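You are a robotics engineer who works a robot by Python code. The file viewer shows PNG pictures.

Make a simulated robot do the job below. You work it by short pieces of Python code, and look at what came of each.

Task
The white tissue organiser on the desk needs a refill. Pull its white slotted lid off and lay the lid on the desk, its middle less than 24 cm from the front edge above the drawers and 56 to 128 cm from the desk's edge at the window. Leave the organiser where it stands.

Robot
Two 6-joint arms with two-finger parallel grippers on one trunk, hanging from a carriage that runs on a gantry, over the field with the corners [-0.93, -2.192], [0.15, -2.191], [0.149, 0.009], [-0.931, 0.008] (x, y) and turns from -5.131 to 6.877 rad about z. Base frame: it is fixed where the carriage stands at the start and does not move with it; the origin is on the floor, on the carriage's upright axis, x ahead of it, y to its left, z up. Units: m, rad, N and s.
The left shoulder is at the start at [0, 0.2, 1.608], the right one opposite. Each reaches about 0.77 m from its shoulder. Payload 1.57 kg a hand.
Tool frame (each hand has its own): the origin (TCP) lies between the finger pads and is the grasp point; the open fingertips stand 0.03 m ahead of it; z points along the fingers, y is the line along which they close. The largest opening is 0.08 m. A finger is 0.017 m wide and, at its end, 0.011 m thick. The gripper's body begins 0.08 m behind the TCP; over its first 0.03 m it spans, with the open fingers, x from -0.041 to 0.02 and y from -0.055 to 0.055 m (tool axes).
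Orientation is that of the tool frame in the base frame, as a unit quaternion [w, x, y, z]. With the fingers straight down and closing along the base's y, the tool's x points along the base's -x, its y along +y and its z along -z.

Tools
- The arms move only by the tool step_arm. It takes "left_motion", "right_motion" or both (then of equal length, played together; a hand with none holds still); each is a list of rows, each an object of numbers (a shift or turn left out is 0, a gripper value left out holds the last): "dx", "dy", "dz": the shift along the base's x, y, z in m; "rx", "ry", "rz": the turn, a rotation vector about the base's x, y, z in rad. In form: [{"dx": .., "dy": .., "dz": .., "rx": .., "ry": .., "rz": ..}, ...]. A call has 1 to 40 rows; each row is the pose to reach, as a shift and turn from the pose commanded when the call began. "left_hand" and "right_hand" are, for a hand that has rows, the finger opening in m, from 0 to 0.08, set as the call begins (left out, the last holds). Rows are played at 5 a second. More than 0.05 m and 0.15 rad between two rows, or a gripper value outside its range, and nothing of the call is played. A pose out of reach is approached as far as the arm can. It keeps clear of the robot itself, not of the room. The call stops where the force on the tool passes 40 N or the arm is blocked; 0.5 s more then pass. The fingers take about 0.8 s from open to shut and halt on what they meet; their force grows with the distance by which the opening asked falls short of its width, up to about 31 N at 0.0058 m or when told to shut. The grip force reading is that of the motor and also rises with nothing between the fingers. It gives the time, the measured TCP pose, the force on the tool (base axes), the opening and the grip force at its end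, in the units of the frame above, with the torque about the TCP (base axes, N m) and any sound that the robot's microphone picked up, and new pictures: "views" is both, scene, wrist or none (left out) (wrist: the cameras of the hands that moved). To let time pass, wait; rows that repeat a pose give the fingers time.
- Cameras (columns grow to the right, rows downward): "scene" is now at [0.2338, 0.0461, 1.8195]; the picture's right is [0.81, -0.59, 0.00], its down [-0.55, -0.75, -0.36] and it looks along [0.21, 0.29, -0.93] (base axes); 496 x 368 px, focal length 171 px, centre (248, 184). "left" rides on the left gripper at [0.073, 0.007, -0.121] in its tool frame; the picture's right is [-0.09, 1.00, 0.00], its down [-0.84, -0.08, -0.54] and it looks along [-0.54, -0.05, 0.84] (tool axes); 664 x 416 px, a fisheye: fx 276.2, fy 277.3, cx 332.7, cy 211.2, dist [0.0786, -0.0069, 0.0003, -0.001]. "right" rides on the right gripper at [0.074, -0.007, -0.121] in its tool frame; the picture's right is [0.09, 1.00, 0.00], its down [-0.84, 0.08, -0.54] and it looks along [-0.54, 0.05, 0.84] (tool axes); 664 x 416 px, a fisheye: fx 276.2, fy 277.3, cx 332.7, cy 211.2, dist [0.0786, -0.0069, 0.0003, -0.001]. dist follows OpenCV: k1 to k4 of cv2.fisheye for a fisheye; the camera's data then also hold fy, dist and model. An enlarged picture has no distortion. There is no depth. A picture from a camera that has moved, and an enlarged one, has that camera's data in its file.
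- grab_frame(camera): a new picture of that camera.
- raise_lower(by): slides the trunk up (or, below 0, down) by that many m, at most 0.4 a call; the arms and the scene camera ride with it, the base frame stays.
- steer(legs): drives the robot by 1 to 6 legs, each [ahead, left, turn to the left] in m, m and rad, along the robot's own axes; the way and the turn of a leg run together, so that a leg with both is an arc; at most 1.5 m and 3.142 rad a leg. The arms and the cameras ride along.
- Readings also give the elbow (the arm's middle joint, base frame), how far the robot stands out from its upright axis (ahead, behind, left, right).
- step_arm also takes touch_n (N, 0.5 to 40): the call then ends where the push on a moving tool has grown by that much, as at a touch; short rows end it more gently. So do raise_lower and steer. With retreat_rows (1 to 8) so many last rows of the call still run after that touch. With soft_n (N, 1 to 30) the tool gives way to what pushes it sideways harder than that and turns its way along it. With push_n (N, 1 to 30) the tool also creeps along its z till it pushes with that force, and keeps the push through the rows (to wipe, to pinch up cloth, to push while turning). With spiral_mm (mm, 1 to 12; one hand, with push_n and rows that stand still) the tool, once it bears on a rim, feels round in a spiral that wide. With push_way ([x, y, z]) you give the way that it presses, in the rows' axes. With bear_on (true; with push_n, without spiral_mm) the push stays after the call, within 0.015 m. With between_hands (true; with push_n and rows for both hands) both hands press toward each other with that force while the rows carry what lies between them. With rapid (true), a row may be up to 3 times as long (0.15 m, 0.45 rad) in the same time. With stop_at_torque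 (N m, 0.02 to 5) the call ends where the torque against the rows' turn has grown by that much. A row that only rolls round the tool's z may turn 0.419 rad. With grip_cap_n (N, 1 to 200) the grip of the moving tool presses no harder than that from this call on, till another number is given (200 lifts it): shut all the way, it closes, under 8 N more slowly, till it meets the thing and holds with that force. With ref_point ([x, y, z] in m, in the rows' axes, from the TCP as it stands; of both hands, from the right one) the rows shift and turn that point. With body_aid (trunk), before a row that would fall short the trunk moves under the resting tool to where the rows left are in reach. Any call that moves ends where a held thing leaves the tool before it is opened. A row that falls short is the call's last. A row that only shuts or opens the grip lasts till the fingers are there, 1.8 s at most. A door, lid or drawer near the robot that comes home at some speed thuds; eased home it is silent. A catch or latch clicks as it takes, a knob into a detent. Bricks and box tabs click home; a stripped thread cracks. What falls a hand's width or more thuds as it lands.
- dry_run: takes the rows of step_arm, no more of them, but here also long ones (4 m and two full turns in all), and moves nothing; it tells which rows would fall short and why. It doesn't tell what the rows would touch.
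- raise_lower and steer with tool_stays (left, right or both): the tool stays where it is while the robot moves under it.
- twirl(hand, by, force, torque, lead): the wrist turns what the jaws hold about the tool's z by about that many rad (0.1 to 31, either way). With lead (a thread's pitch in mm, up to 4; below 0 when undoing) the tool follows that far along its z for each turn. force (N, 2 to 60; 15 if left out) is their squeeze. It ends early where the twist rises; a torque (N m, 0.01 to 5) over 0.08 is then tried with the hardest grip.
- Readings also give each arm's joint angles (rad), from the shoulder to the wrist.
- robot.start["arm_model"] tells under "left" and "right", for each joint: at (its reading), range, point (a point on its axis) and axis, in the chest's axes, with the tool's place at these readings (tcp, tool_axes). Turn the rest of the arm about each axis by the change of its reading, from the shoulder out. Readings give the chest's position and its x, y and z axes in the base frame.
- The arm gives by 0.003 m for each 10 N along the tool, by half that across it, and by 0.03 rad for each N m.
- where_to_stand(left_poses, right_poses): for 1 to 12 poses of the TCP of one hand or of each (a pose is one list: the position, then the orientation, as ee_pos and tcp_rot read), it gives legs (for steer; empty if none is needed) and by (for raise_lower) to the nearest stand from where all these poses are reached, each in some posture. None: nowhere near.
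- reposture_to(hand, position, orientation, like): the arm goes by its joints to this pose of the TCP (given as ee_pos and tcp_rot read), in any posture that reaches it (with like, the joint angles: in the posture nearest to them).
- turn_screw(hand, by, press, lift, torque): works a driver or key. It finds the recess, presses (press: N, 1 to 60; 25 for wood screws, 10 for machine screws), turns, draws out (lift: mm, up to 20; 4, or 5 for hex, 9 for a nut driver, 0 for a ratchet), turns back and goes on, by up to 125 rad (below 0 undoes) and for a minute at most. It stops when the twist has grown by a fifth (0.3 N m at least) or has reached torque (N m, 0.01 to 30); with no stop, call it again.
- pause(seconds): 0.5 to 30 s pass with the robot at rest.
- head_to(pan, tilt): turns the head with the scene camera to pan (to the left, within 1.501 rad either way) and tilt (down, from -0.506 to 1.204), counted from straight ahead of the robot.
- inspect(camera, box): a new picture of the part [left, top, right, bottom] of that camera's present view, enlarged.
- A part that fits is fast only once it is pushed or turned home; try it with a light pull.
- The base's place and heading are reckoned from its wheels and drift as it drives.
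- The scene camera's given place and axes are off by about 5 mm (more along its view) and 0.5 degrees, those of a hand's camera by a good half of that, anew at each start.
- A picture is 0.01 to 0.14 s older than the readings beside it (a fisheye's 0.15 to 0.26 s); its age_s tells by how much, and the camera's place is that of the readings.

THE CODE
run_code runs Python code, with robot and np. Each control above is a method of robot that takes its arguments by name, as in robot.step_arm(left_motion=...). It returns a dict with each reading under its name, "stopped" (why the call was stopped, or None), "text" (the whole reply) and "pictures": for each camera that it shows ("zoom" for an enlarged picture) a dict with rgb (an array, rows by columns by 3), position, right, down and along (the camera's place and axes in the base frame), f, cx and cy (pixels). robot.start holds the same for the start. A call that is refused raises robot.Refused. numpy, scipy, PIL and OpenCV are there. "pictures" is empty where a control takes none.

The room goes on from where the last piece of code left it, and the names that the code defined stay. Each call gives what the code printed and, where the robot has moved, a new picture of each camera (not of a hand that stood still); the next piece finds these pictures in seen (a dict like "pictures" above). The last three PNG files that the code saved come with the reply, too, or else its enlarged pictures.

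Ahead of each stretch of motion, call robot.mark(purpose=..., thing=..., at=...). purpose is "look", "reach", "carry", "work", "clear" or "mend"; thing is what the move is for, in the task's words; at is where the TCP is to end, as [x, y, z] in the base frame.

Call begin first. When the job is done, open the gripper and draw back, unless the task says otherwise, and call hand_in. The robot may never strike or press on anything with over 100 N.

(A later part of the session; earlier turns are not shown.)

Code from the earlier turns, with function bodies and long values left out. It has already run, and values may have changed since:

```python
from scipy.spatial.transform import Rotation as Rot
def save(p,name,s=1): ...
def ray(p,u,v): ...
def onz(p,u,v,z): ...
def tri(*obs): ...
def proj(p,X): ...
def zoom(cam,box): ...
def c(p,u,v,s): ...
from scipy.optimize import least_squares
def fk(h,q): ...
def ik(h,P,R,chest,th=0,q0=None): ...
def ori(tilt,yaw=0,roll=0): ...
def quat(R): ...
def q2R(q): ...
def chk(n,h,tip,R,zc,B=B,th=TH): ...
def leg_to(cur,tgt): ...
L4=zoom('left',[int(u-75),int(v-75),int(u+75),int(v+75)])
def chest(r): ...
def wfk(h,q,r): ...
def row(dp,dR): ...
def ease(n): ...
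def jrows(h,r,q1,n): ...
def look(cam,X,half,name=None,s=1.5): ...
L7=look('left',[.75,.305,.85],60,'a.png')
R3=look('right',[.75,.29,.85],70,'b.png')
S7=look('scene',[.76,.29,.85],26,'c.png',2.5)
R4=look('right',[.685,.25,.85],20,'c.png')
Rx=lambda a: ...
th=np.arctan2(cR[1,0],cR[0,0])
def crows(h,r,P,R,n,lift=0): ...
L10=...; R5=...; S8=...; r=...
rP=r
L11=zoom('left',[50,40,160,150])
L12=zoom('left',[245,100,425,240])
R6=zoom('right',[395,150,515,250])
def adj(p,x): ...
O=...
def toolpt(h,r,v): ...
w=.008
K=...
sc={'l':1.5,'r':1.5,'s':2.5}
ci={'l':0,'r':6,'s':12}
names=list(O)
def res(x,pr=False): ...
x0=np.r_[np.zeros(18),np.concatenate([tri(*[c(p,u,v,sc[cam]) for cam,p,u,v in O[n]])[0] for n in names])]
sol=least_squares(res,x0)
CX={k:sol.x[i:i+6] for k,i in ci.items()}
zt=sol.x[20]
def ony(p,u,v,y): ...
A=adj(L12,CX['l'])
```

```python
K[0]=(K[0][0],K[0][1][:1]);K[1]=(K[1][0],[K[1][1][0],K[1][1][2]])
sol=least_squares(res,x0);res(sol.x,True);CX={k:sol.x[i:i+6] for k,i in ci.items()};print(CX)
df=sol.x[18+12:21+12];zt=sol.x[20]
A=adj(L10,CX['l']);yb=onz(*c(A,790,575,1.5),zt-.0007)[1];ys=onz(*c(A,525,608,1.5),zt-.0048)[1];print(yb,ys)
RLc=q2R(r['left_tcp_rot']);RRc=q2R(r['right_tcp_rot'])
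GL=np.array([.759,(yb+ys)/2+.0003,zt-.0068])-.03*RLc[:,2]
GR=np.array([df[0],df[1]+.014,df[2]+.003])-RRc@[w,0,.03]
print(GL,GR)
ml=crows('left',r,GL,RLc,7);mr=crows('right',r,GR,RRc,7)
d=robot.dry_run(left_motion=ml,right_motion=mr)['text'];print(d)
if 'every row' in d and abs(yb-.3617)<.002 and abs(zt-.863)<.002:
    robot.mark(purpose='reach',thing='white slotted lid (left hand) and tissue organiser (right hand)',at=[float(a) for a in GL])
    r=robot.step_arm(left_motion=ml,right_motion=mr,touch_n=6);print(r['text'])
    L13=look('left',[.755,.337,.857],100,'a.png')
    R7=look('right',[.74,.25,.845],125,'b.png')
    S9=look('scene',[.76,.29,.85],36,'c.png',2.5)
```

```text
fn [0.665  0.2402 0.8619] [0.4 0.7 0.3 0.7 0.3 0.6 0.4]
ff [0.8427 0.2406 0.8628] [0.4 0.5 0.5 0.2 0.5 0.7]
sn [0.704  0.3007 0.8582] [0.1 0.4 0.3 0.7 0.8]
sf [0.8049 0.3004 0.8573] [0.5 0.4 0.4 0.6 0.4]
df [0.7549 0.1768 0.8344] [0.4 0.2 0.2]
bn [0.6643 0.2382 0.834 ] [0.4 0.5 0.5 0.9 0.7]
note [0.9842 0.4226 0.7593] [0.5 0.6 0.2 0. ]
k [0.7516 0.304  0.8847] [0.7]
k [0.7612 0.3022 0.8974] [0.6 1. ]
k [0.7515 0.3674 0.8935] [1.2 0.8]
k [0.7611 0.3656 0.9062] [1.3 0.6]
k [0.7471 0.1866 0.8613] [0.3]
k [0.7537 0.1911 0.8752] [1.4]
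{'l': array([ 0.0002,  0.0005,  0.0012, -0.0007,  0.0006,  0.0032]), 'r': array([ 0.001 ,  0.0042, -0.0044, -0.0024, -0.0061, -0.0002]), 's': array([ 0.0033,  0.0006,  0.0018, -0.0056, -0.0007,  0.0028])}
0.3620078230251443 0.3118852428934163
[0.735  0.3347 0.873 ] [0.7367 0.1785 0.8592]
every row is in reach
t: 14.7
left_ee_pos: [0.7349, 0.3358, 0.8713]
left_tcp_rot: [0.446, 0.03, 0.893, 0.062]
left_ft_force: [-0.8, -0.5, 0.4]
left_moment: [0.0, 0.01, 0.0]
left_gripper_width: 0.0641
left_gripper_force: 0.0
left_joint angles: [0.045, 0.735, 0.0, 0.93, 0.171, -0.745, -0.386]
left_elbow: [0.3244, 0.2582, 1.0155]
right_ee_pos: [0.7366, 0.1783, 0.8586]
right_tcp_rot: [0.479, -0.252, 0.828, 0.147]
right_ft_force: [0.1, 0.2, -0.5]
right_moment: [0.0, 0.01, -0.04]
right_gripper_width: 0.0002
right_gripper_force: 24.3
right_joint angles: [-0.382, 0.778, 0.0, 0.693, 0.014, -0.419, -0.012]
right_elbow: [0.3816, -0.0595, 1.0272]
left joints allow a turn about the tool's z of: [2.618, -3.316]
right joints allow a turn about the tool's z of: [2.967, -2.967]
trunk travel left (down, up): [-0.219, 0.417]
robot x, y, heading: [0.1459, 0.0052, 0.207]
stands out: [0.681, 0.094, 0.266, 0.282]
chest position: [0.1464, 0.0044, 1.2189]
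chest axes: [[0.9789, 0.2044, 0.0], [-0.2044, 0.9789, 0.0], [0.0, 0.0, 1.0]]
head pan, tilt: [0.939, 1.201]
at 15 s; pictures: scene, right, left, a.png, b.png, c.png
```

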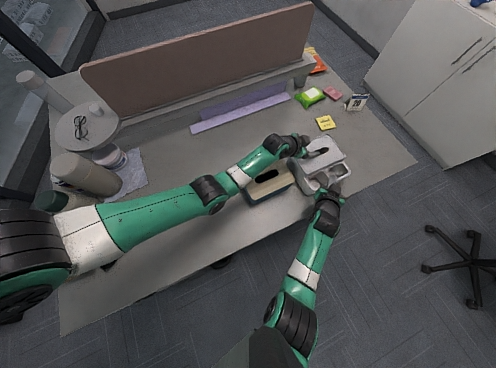

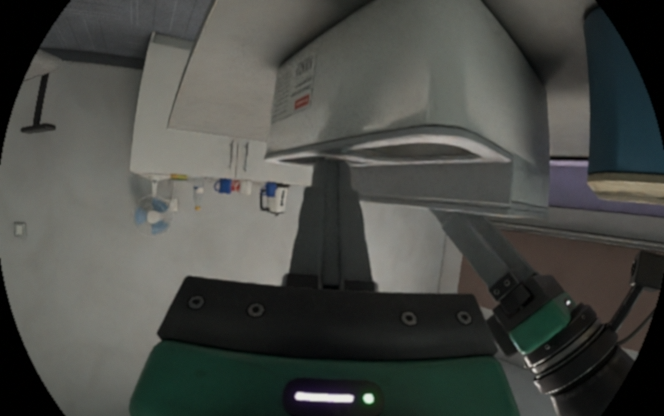

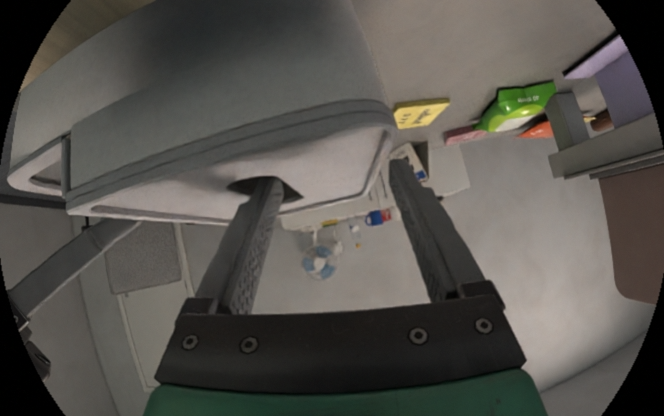

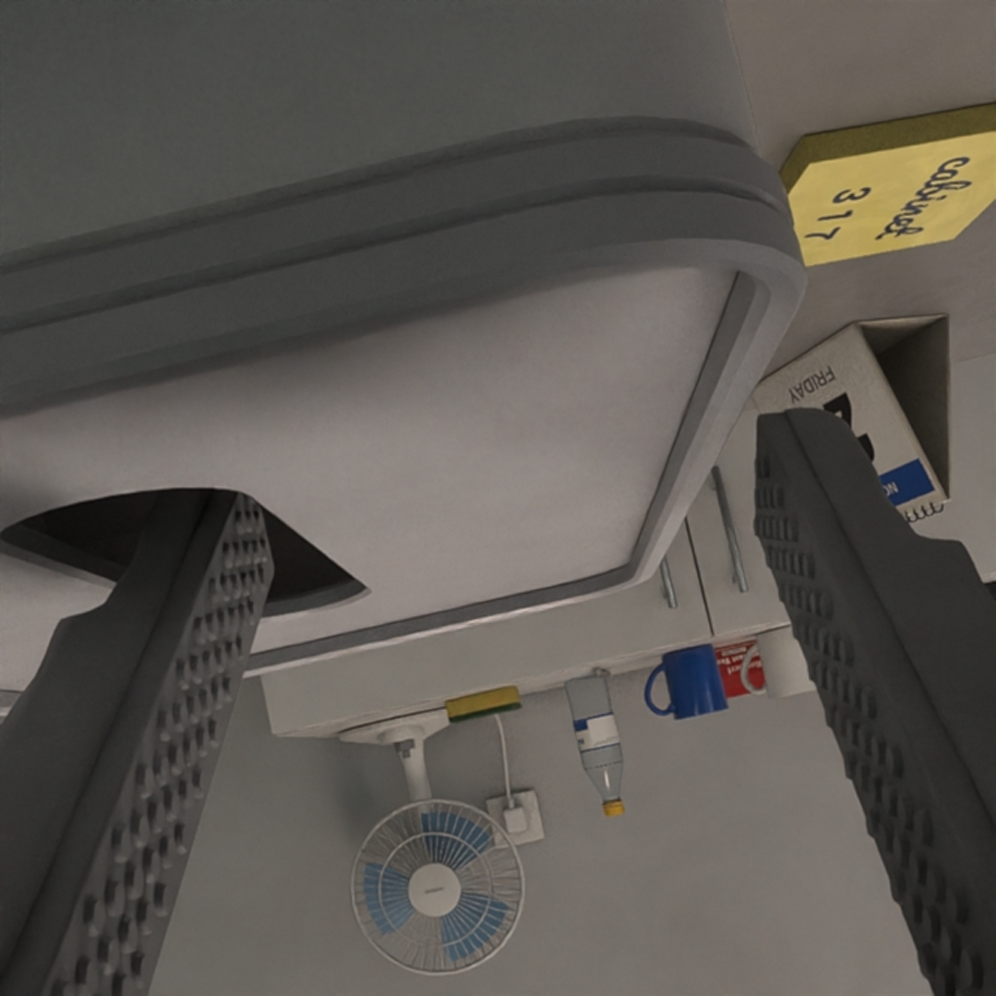

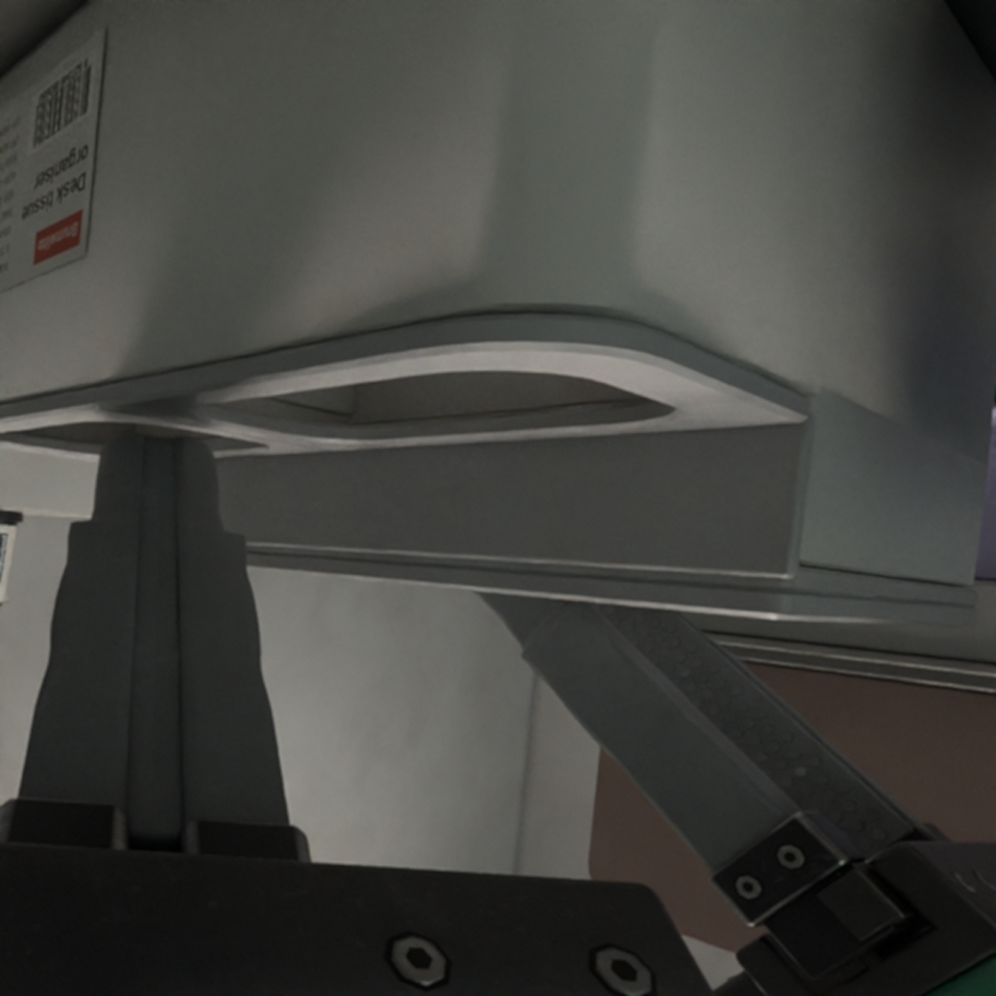

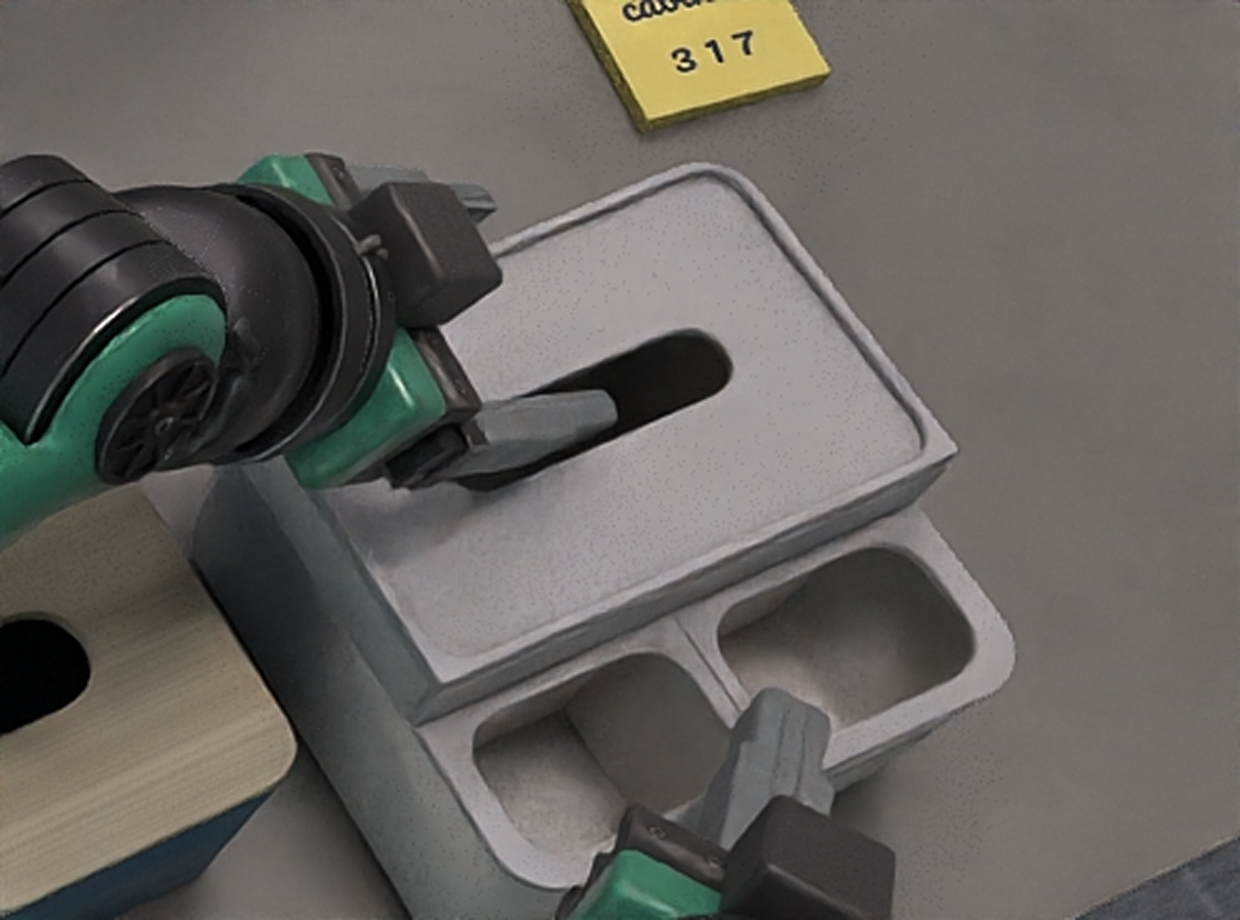

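```python
robot.mark(purpose='work',thing='tissue organiser (hold it down)',at=[.7366,.1783,.855])
r=robot.step_arm(right_motion=[dict(dz=-.001),dict(dz=-.002),dict(dz=-.003)],push_n=9,push_way=[0,0,-1],bear_on=True);print(r['text'])
robot.mark(purpose='reach',thing='white slotted lid',at=[.735,.336,.871])
r=robot.step_arm(left_motion=[dict(dz=0.0)],left_hand=0.0,grip_cap_n=24);print(r['text'])
L14=look('left',[.755,.337,.857],100,'a.png')
R8=look('right',[.74,.25,.845],125,'b.png')
S10=look('scene',[.76,.29,.85],36,'c.png',2.5)
```

```text
t: 15.6
left_ee_pos: [0.7351, 0.3349, 0.872]
left_tcp_rot: [0.446, 0.03, 0.893, 0.062]
left_ft_force: [0.2, -0.6, -0.1]
left_moment: [-0.01, -0.02, -0.01]
left_gripper_width: 0.0641
left_gripper_force: 0.0
left_joint angles: [0.045, 0.735, 0.0, 0.929, 0.171, -0.744, -0.386]
left_elbow: [0.3244, 0.2582, 1.0155]
right_ee_pos: [0.7393, 0.1795, 0.8548]
right_tcp_rot: [0.488, -0.25, 0.822, 0.15]
right_ft_force: [0.3, -0.4, 13.0]
right_still pressing with: 9
right_moment: [0.19, -0.26, 0.03]
right_gripper_width: 0.0002
right_gripper_force: 24.3
right_joint angles: [-0.382, 0.803, 0.0, 0.611, 0.016, -0.342, -0.014]
right_elbow: [0.3862, -0.056, 1.0332]
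right joints allow a turn about the tool's z of: [2.967, -2.967]
trunk travel left (down, up): [-0.219, 0.417]
robot x, y, heading: [0.1459, 0.0052, 0.207]
stands out: [0.683, 0.094, 0.266, 0.282]
chest position: [0.1463, 0.005, 1.2191]
chest axes: [[0.9789, 0.2044, 0.001], [-0.2044, 0.9789, 0.0001], [-0.001, -0.0003, 1.0]]
head pan, tilt: [0.939, 1.201]
t: 17.2
left_ee_pos: [0.7349, 0.3355, 0.8725]
left_tcp_rot: [0.446, 0.031, 0.892, 0.061]
left_ft_force: [0.7, -0.5, 1.4]
left_mean force: [0.08, -0.54, 0.21]
left_moment: [0.1, -0.02, -0.13]
left_gripper_width: 0.0486
left_gripper_force: 21.0
left_joint angles: [0.047, 0.735, 0.0, 0.93, 0.178, -0.745, -0.391]
left_elbow: [0.3244, 0.2582, 1.0155]
right_ee_pos: [0.7388, 0.1796, 0.8567]
right_tcp_rot: [0.486, -0.251, 0.824, 0.149]
right_ft_force: [0.6, 0.2, 9.9]
right_mean force: [0.21, 0.14, 11.18]
right_still pressing with: 9
right_moment: [0.14, -0.13, 0.02]
right_gripper_width: 0.0002
right_gripper_force: 24.0
right_joint angles: [-0.382, 0.792, 0.0, 0.639, 0.017, -0.363, -0.016]
right_elbow: [0.3836, -0.0589, 1.0286]
left joints allow a turn about the tool's z of: [2.618, -3.316]
trunk travel left (down, up): [-0.219, 0.417]
robot x, y, heading: [0.1459, 0.0052, 0.207]
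stands out: [0.681, 0.094, 0.266, 0.282]
chest position: [0.146, 0.0048, 1.2189]
chest axes: [[0.9789, 0.2044, 0.0007], [-0.2044, 0.9789, 0.0], [-0.0007, -0.0001, 1.0]]
head pan, tilt: [0.939, 1.201]
at 17 s; pictures: scene, left, a.png, b.png, c.png
```

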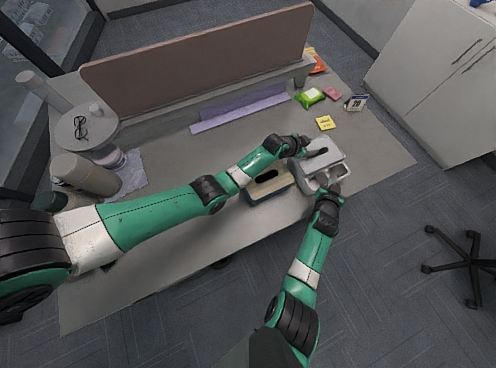

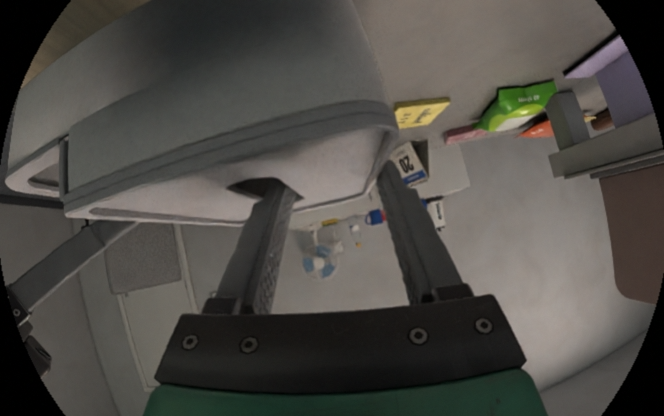

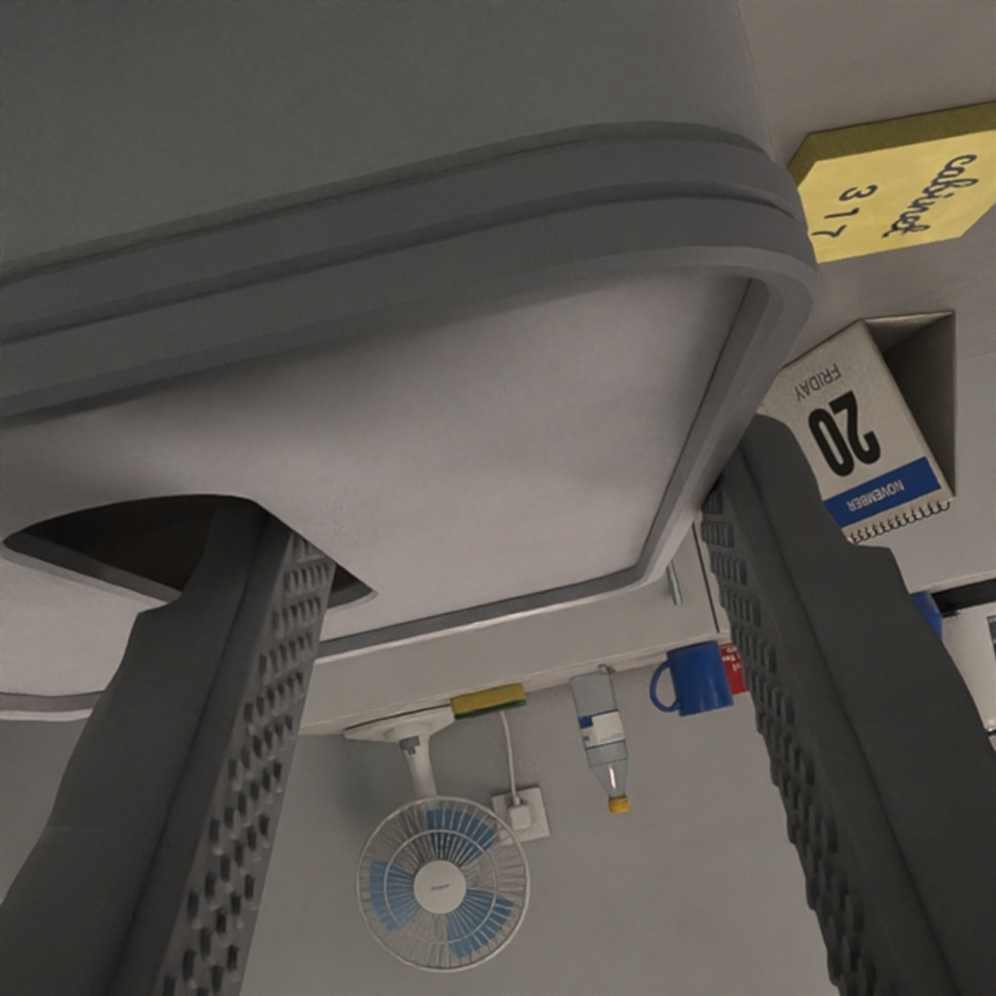

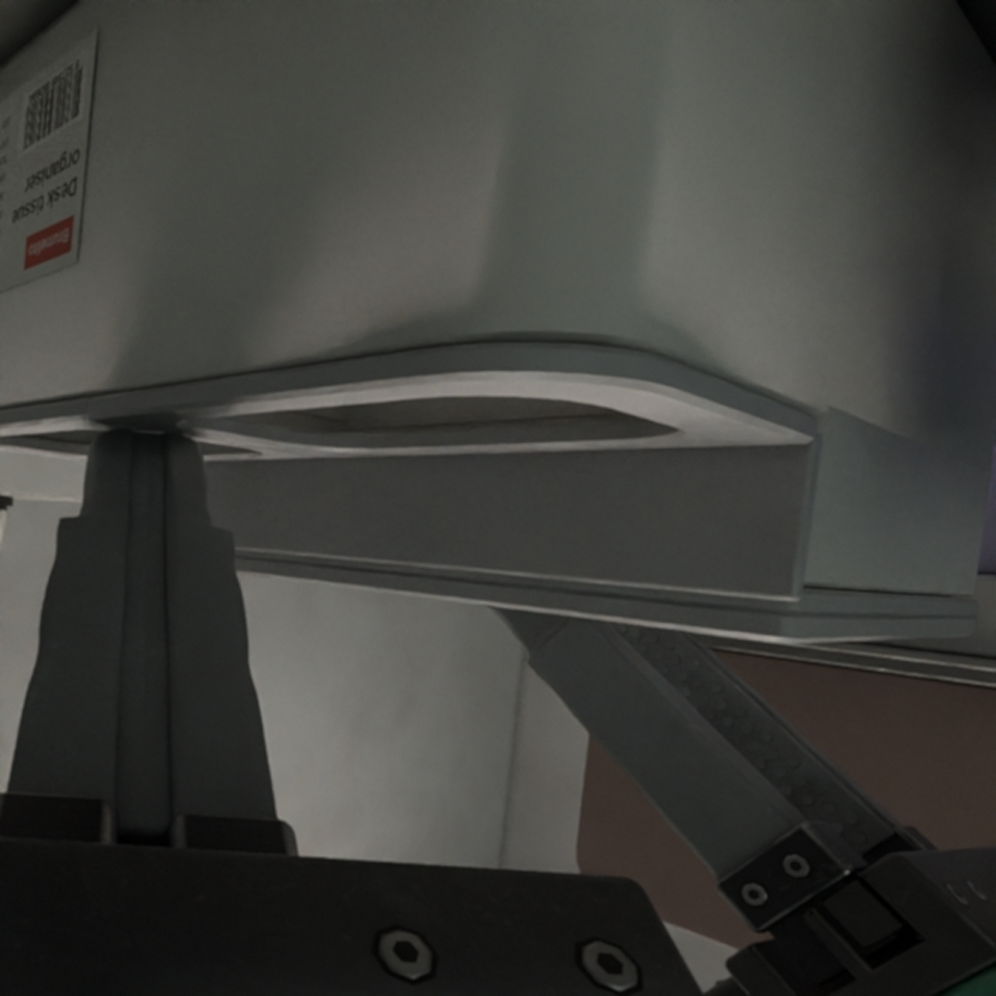

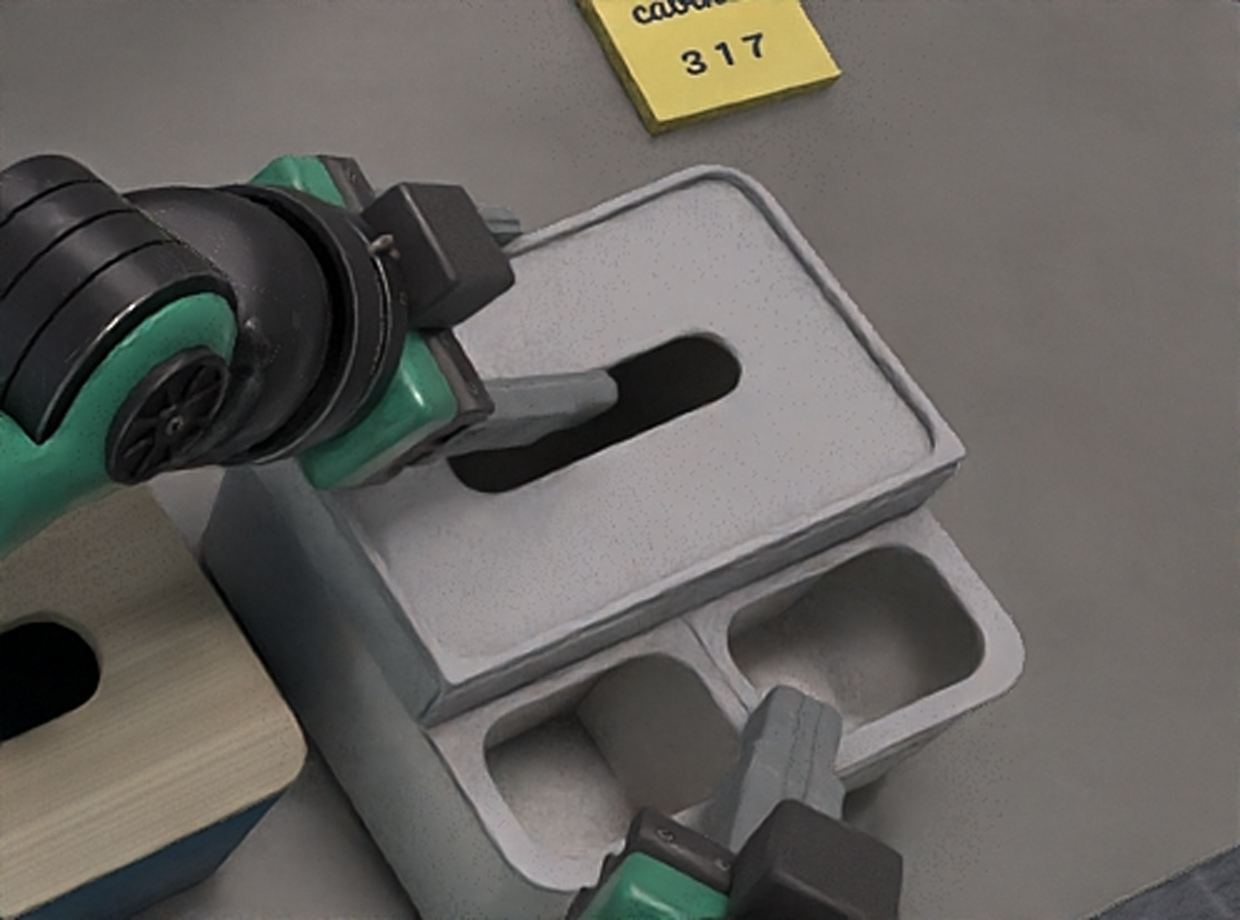

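```python
rG=r
robot.mark(purpose='work',thing='white slotted lid (pull it off)',at=[.735,.3355,.8925])
r=robot.step_arm(left_motion=[dict(dz=z) for z in (.002,.004,.007,.010,.013,.0165,.020)]);print(r['text'])
L15=look('left',[.72,.32,.857],130,'a.png')
R9=look('right',[.73,.26,.85],125,'b.png')
S11=look('scene',[.76,.29,.85],36,'c.png',2.5)
```

```text
t: 19.2
left_ee_pos: [0.7355, 0.3325, 0.8892]
left_tcp_rot: [0.442, 0.032, 0.894, 0.065]
left_ft_force: [-0.8, -1.9, -5.5]
left_moment: [0.28, 0.17, -0.17]
left_gripper_width: 0.0486
left_gripper_force: 20.8
left_joint angles: [0.044, 0.738, 0.0, 1.007, 0.152, -0.829, -0.37]
left_elbow: [0.3278, 0.2551, 1.0181]
right_ee_pos: [0.7385, 0.1796, 0.8558]
right_tcp_rot: [0.487, -0.25, 0.823, 0.151]
right_ft_force: [1.2, 1.1, 8.3]
right_still pressing with: 9
right_moment: [0.15, -0.15, -0.03]
right_gripper_width: 0.0002
right_gripper_force: 24.1
right_joint angles: [-0.382, 0.794, 0.0, 0.639, 0.017, -0.365, -0.014]
right_elbow: [0.3843, -0.0573, 1.0313]
left joints allow a turn about the tool's z of: [2.618, -3.316]
trunk travel left (down, up): [-0.219, 0.417]
robot x, y, heading: [0.1459, 0.0052, 0.207]
stands out: [0.68, 0.094, 0.265, 0.282]
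chest position: [0.1462, 0.0051, 1.2177]
chest axes: [[0.9789, 0.2044, 0.0002], [-0.2044, 0.9789, -0.0002], [-0.0003, 0.0002, 1.0]]
head pan, tilt: [0.939, 1.201]
at 19 s; pictures: scene, left, a.png, b.png, c.png
```

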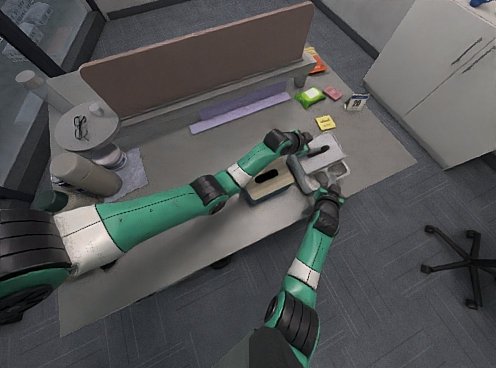

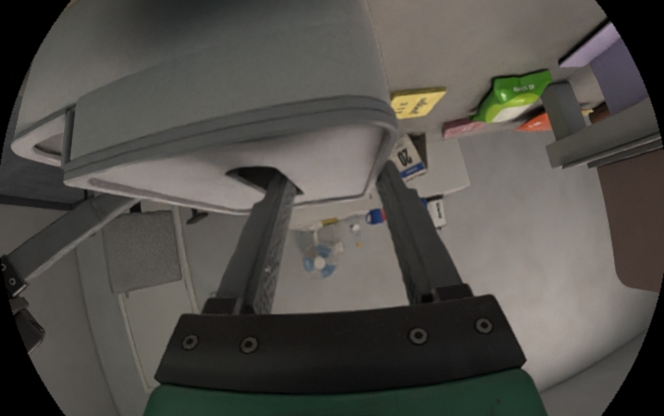

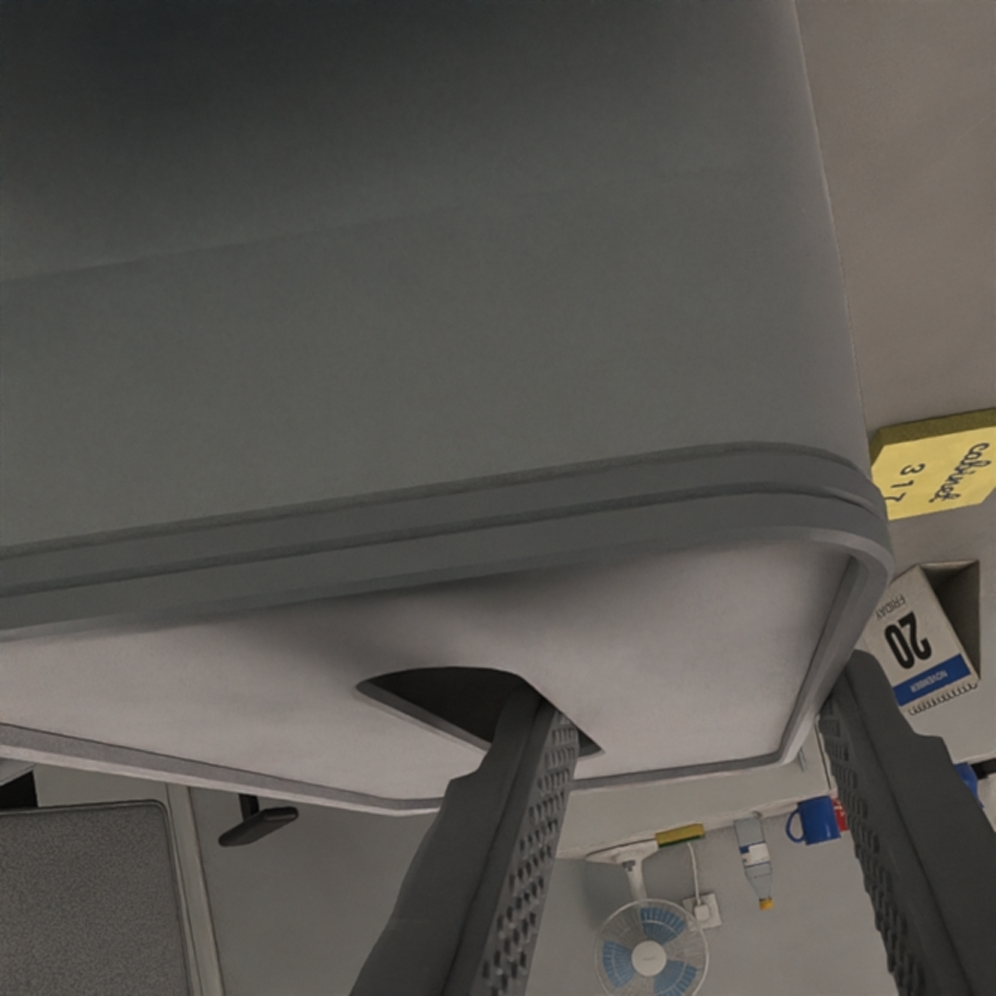

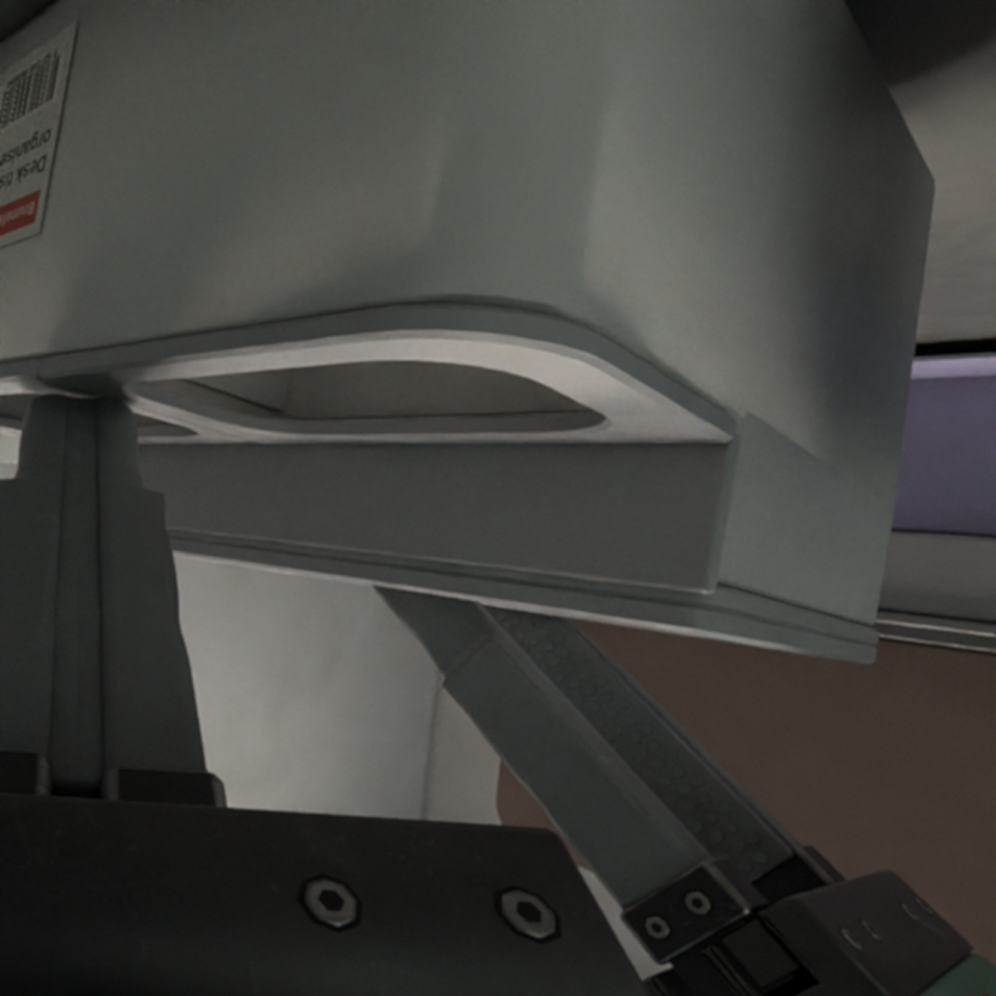

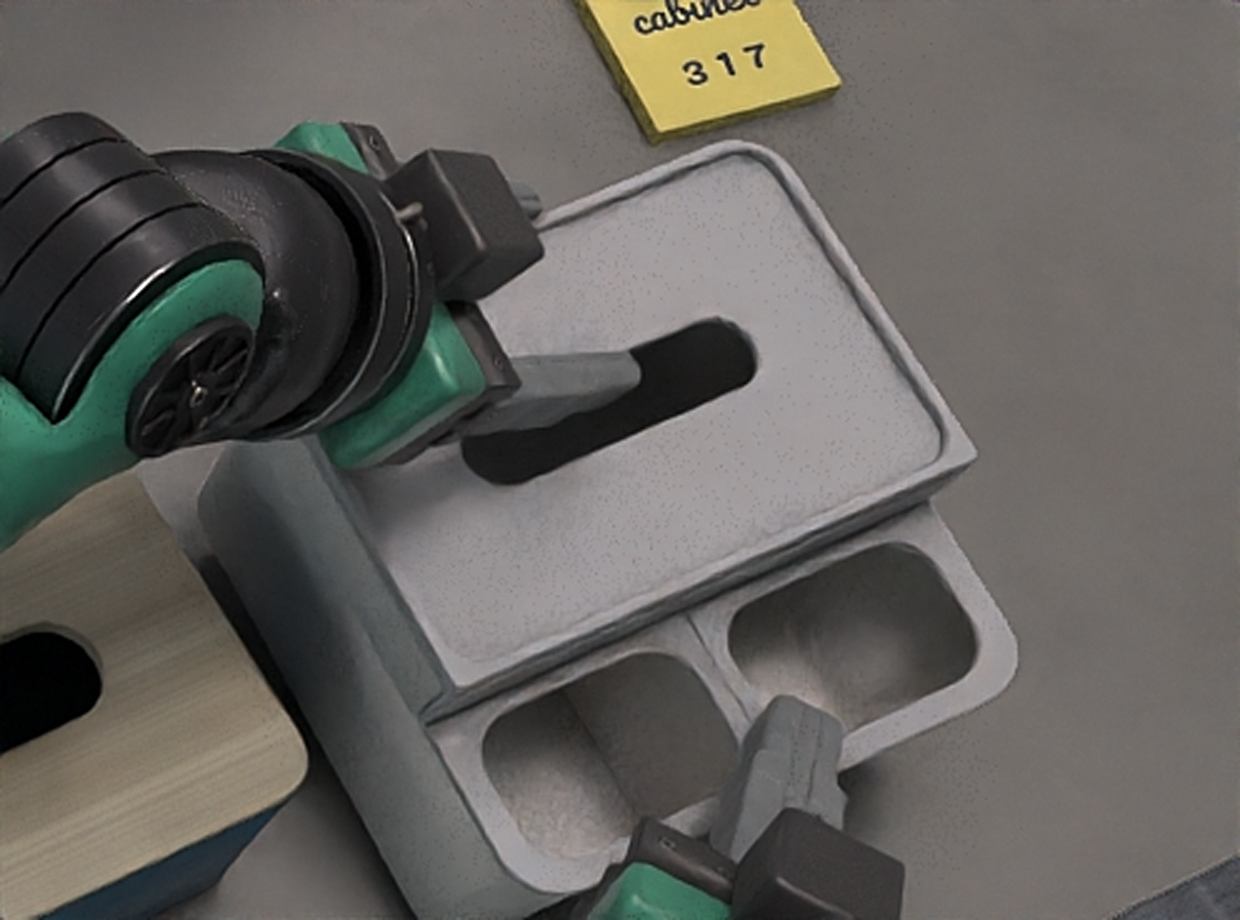

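```python
robot.mark(purpose='mend',thing='tissue organiser (set it flat again)',at=[.735,.3355,.872])
r=robot.raise_lower(by=-.02,tool_stays='right');print(r['text'])
L16=look('left',[.755,.337,.857],100,'a.png')
R10=look('right',[.74,.25,.845],125,'b.png')
S12=look('scene',[.76,.29,.85],36,'c.png',2.5)
```

```text
t: 20.2
left_ee_pos: [0.7369, 0.3378, 0.8758]
left_tcp_rot: [0.449, 0.025, 0.891, 0.057]
left_ft_force: [-1.4, 4.0, 3.3]
left_moment: [-0.44, -0.05, -0.06]
left_gripper_width: 0.0487
left_gripper_force: 21.5
left_joint angles: [0.052, 0.74, 0.0, 1.019, 0.176, -0.836, -0.368]
left_elbow: [0.3243, 0.2588, 0.995]
right_ee_pos: [0.7392, 0.1809, 0.8552]
right_tcp_rot: [0.485, -0.251, 0.824, 0.15]
right_ft_force: [-0.1, -0.1, 7.1]
right_still pressing with: 9
right_moment: [0.08, -0.13, -0.03]
right_gripper_width: 0.0002
right_gripper_force: 24.1
right_joint angles: [-0.382, 0.759, 0.0, 0.798, 0.01, -0.492, -0.009]
right_elbow: [0.3798, -0.0623, 1.0018]
trunk travel left (down, up): [-0.199, 0.437]
robot x, y, heading: [0.1459, 0.0052, 0.207]
stands out: [0.682, 0.094, 0.267, 0.281]
chest position: [0.1452, 0.0054, 1.1992]
chest axes: [[0.9789, 0.2045, 0.0007], [-0.2045, 0.9789, 0.0006], [-0.0006, -0.0008, 1.0]]
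head pan, tilt: [0.939, 1.201]
at 20 s; pictures: scene, left, a.png, b.png, c.png
```

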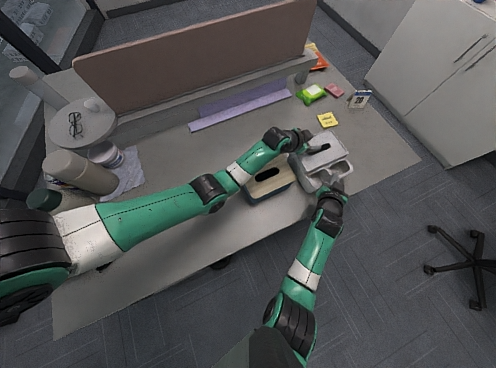

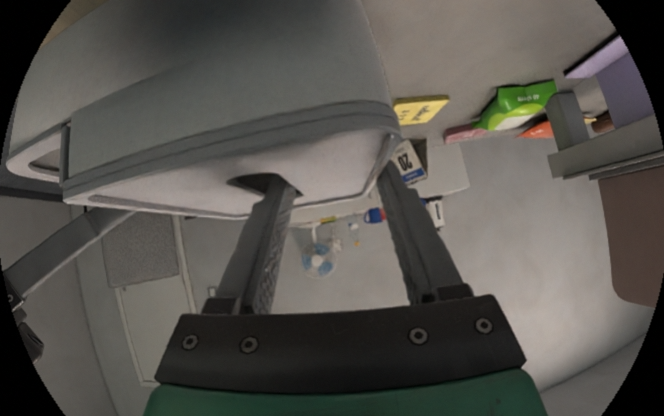

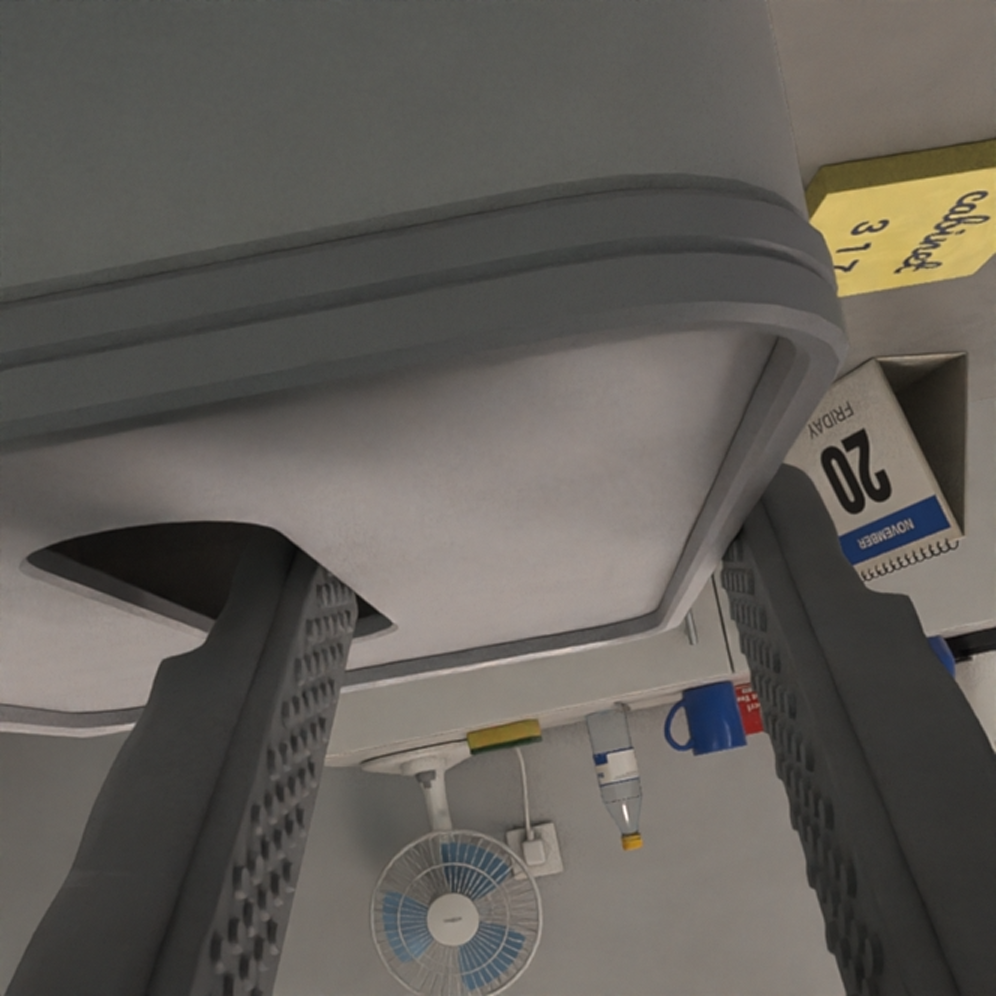

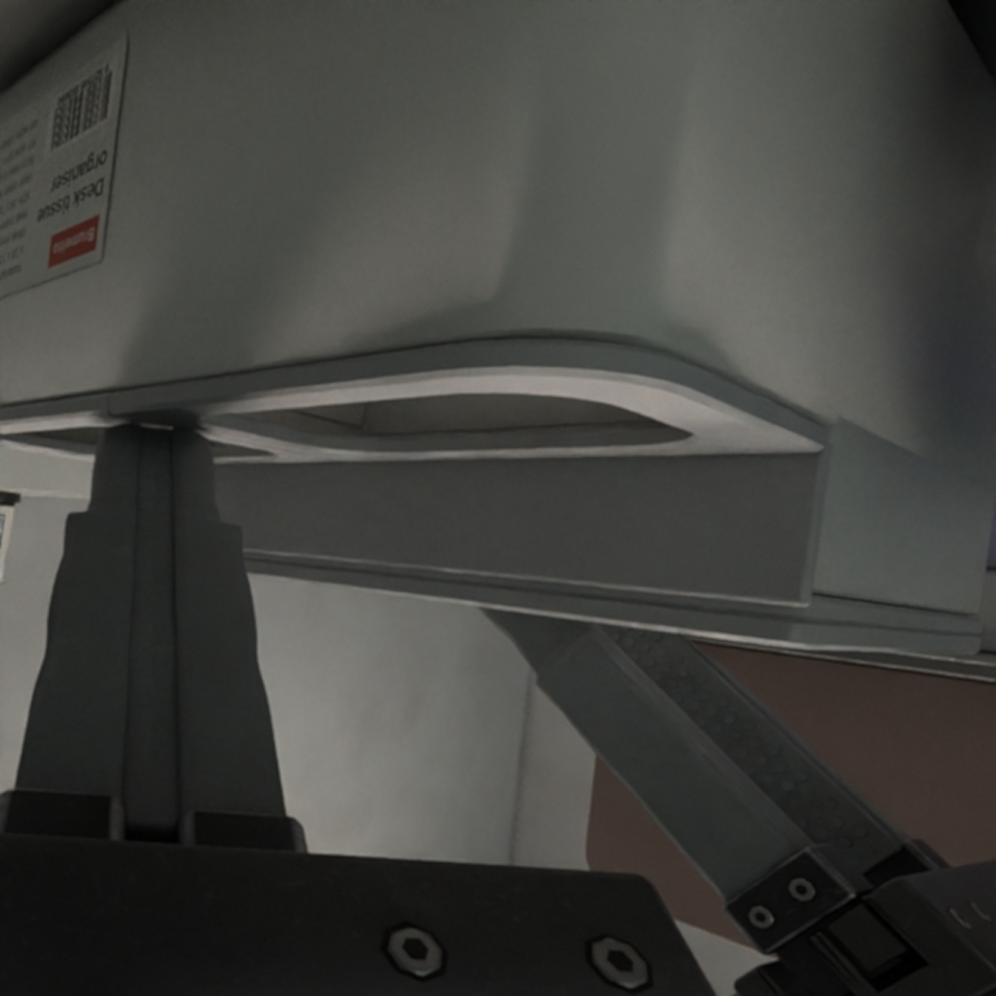

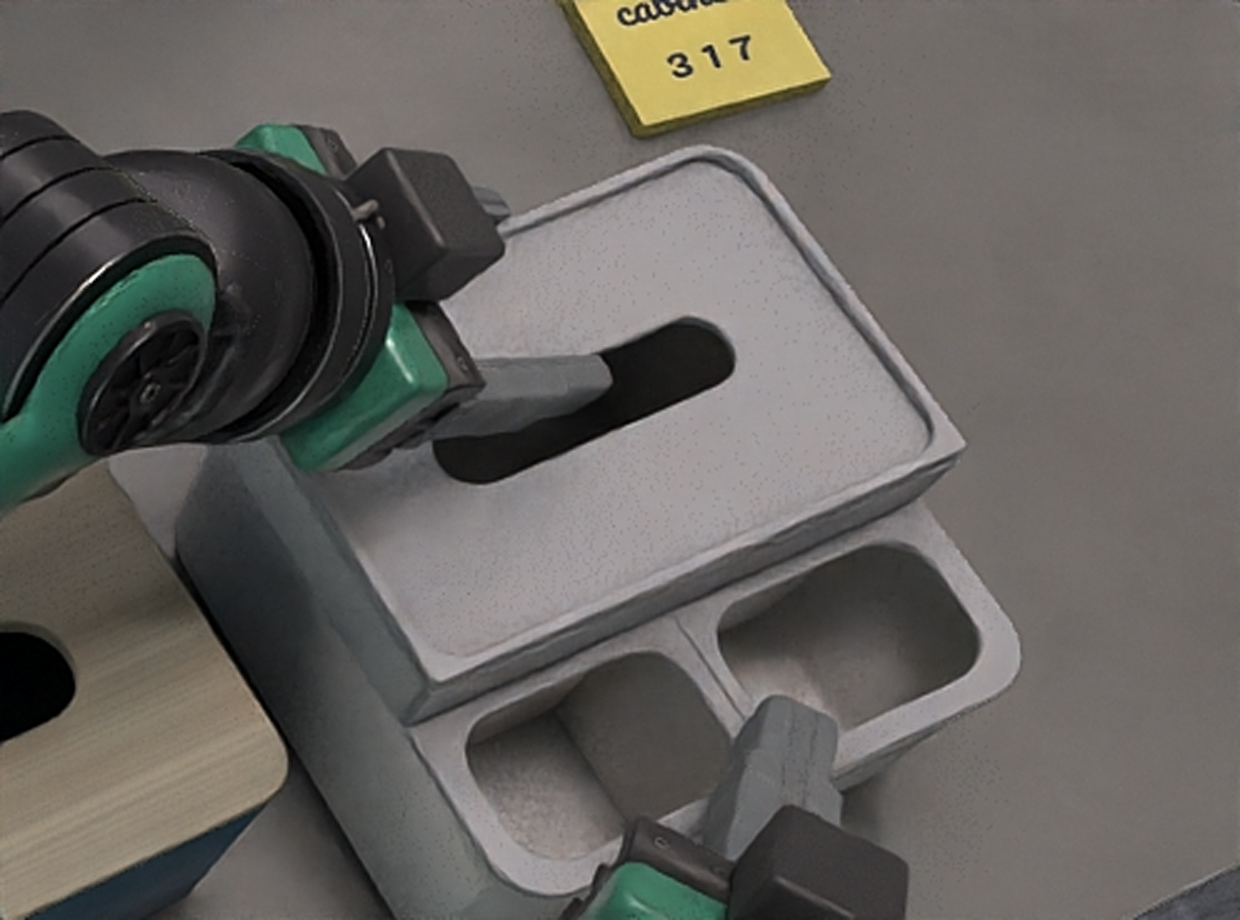

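```python
def T(*obs): return tri(*[c(adj(p,CX[cam]),u,v,sc[cam]) for cam,p,u,v in obs])
print('fn',*T(('r',R10,797,645),('s',S12,434,684)))
print('bn',*T(('r',R10,822,449),('s',S12,408,728)))
print('df',onz(*c(adj(R10,CX['r']),107,414,1.5),.8344))
A=adj(S12,CX['s'])
print('ff',onz(*c(A,966,444,2.5),.864),'div back',onz(*c(A,675,619,2.5),.836))
print('before: div back',onz(*c(adj(S9,CX['s']),675,619,2.5),.834))
print('tip',toolpt('right',r,[w,0,.03]))
for zz in (.834,.825):
    print(ik('right',np.array([.754,.225,zz])-RRc@[w,0,.03],RRc,chest(r)[0],th))
```

```text
fn [0.6654 0.2434 0.8632] [0.0012675699666104786, 0.001267569966610486]
bn [0.6655 0.2421 0.8358] [0.0006996190978351771, 0.0006996190978351576]
df [0.7555 0.1807 0.8344]
ff [0.8427 0.245  0.864 ] div back [0.7539 0.2396 0.836 ]
before: div back [0.7537 0.2363 0.834 ]
tip [0.7577 0.1935 0.8337]
(array([-0.4419,  0.9168,  0.    ,  0.4802, -0.1379, -0.3511,  0.1592]), 8.954813640950966e-12)
(array([-0.4418,  1.0019,  0.    ,  0.2514, -0.2289, -0.2096,  0.2536]), 0.00043221429715018054)
at 20 s; pictures: none, as the robot has not moved
```

```python
RR2=ori(1.08,.62)
for dz in (.0,-.008,-.014,-.02):
    P=np.array([.752,.222,.834+dz])-RR2@[w,0,.03]
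    print(dz,ik('right',P,RR2,chest(r)[0],th),robot.dry_run(right_motion=crows('right',r,P,RR2,5))['text'])
print(robot.dry_run(left_motion=[dict(dz=z) for z in (.005,.01,.015,.02,.025,.03,.035,.04)])['text'])
```

```text
0.0 (array([-0.4275,  0.854 ,  0.    ,  0.5843, -0.0338, -0.3584,  0.038 ]), 1.2783241296891033e-09) every row is in reach
-0.008 (array([-0.4275,  0.8822,  0.    ,  0.4893, -0.0412, -0.2916,  0.0458]), 6.547415762438955e-12) every row is in reach
-0.014 (array([-0.4275,  0.9227,  0.    ,  0.3741, -0.055 , -0.2171,  0.0601]), 8.600646493485521e-12) every row is in reach
-0.02 (array([-0.4275,  0.9667,  0.    ,  0.2513, -0.0854, -0.1385,  0.0909]), 0.0018144965333629394) every row is in reach
left hand would fall short: row 8 (row 8: joint 5 at its end (1 is at the shoulder); short by 0.004 m and 0.0 rad; the last pose is in reach with the trunk moved by 0.05 m; with body_aid the robot looks for a place from which the rows are in reach)
at 20 s; pictures: scene
```

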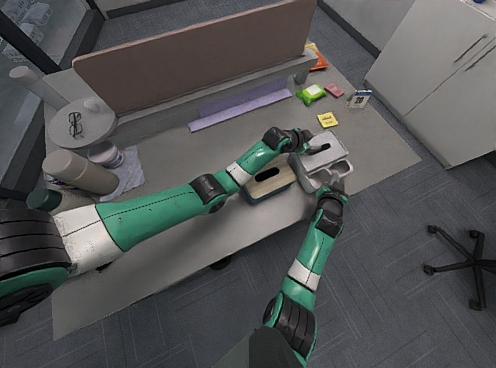

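```python
P=np.array([.752,.222,.839])-RR2@[w,0,.03]
p0=np.array(r['right_ee_pos']);R0=q2R(r['right_tcp_rot']);rv=Rot.from_matrix(RR2@R0.T).as_rotvec();D=P-p0
mr=[row(D*s+[0,0,l],Rot.from_rotvec(rv*s).as_matrix()) for s,l in [(0.03,.008),(.25,.012),(.6,.012),(.9,.008),(1,.003),(1,0)]]
robot.mark(purpose='mend',thing='tissue organiser (hold it down nearer the lid)',at=[float(a) for a in P])
r=robot.step_arm(right_motion=mr);print(r['text']);print('tip',toolpt('right',r,[w,0,.03]))
L17=look('left',[.755,.337,.857],100,'a.png')
R11=look('right',[.74,.25,.845],125,'b.png')
S13=look('scene',[.76,.29,.85],36,'c.png',2.5)
```

```text
t: 22.4
left_ee_pos: [0.7358, 0.3355, 0.8728]
left_tcp_rot: [0.445, 0.025, 0.894, 0.054]
left_ft_force: [0.7, -0.5, 3.2]
left_moment: [-0.52, 0.04, 0.09]
left_gripper_width: 0.0483
left_gripper_force: 20.9
left_joint angles: [0.049, 0.74, 0.0, 1.012, 0.171, -0.838, -0.361]
left_elbow: [0.3286, 0.2574, 0.9977]
right_ee_pos: [0.7311, 0.206, 0.8565]
right_tcp_rot: [0.483, -0.263, 0.821, 0.153]
right_ft_force: [-1.1, 0.2, 0.6]
right_moment: [-0.01, 0.02, -0.02]
right_gripper_width: 0.0002
right_gripper_force: 24.4
right_joint angles: [-0.429, 0.824, 0.0, 0.67, -0.033, -0.429, 0.037]
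right_elbow: [0.3856, -0.045, 1.0166]
right joints allow a turn about the tool's z of: [2.967, -2.967]
trunk travel left (down, up): [-0.199, 0.437]
robot x, y, heading: [0.1459, 0.0052, 0.207]
stands out: [0.68, 0.094, 0.266, 0.283]
chest position: [0.1457, 0.0053, 1.1985]
chest axes: [[0.9789, 0.2044, 0.0003], [-0.2044, 0.9789, 0.0001], [-0.0003, -0.0002, 1.0]]
head pan, tilt: [0.939, 1.201]
tip [0.7493 0.2189 0.8349]
at 22 s; pictures: scene, right, left, a.png, b.png, c.png
```

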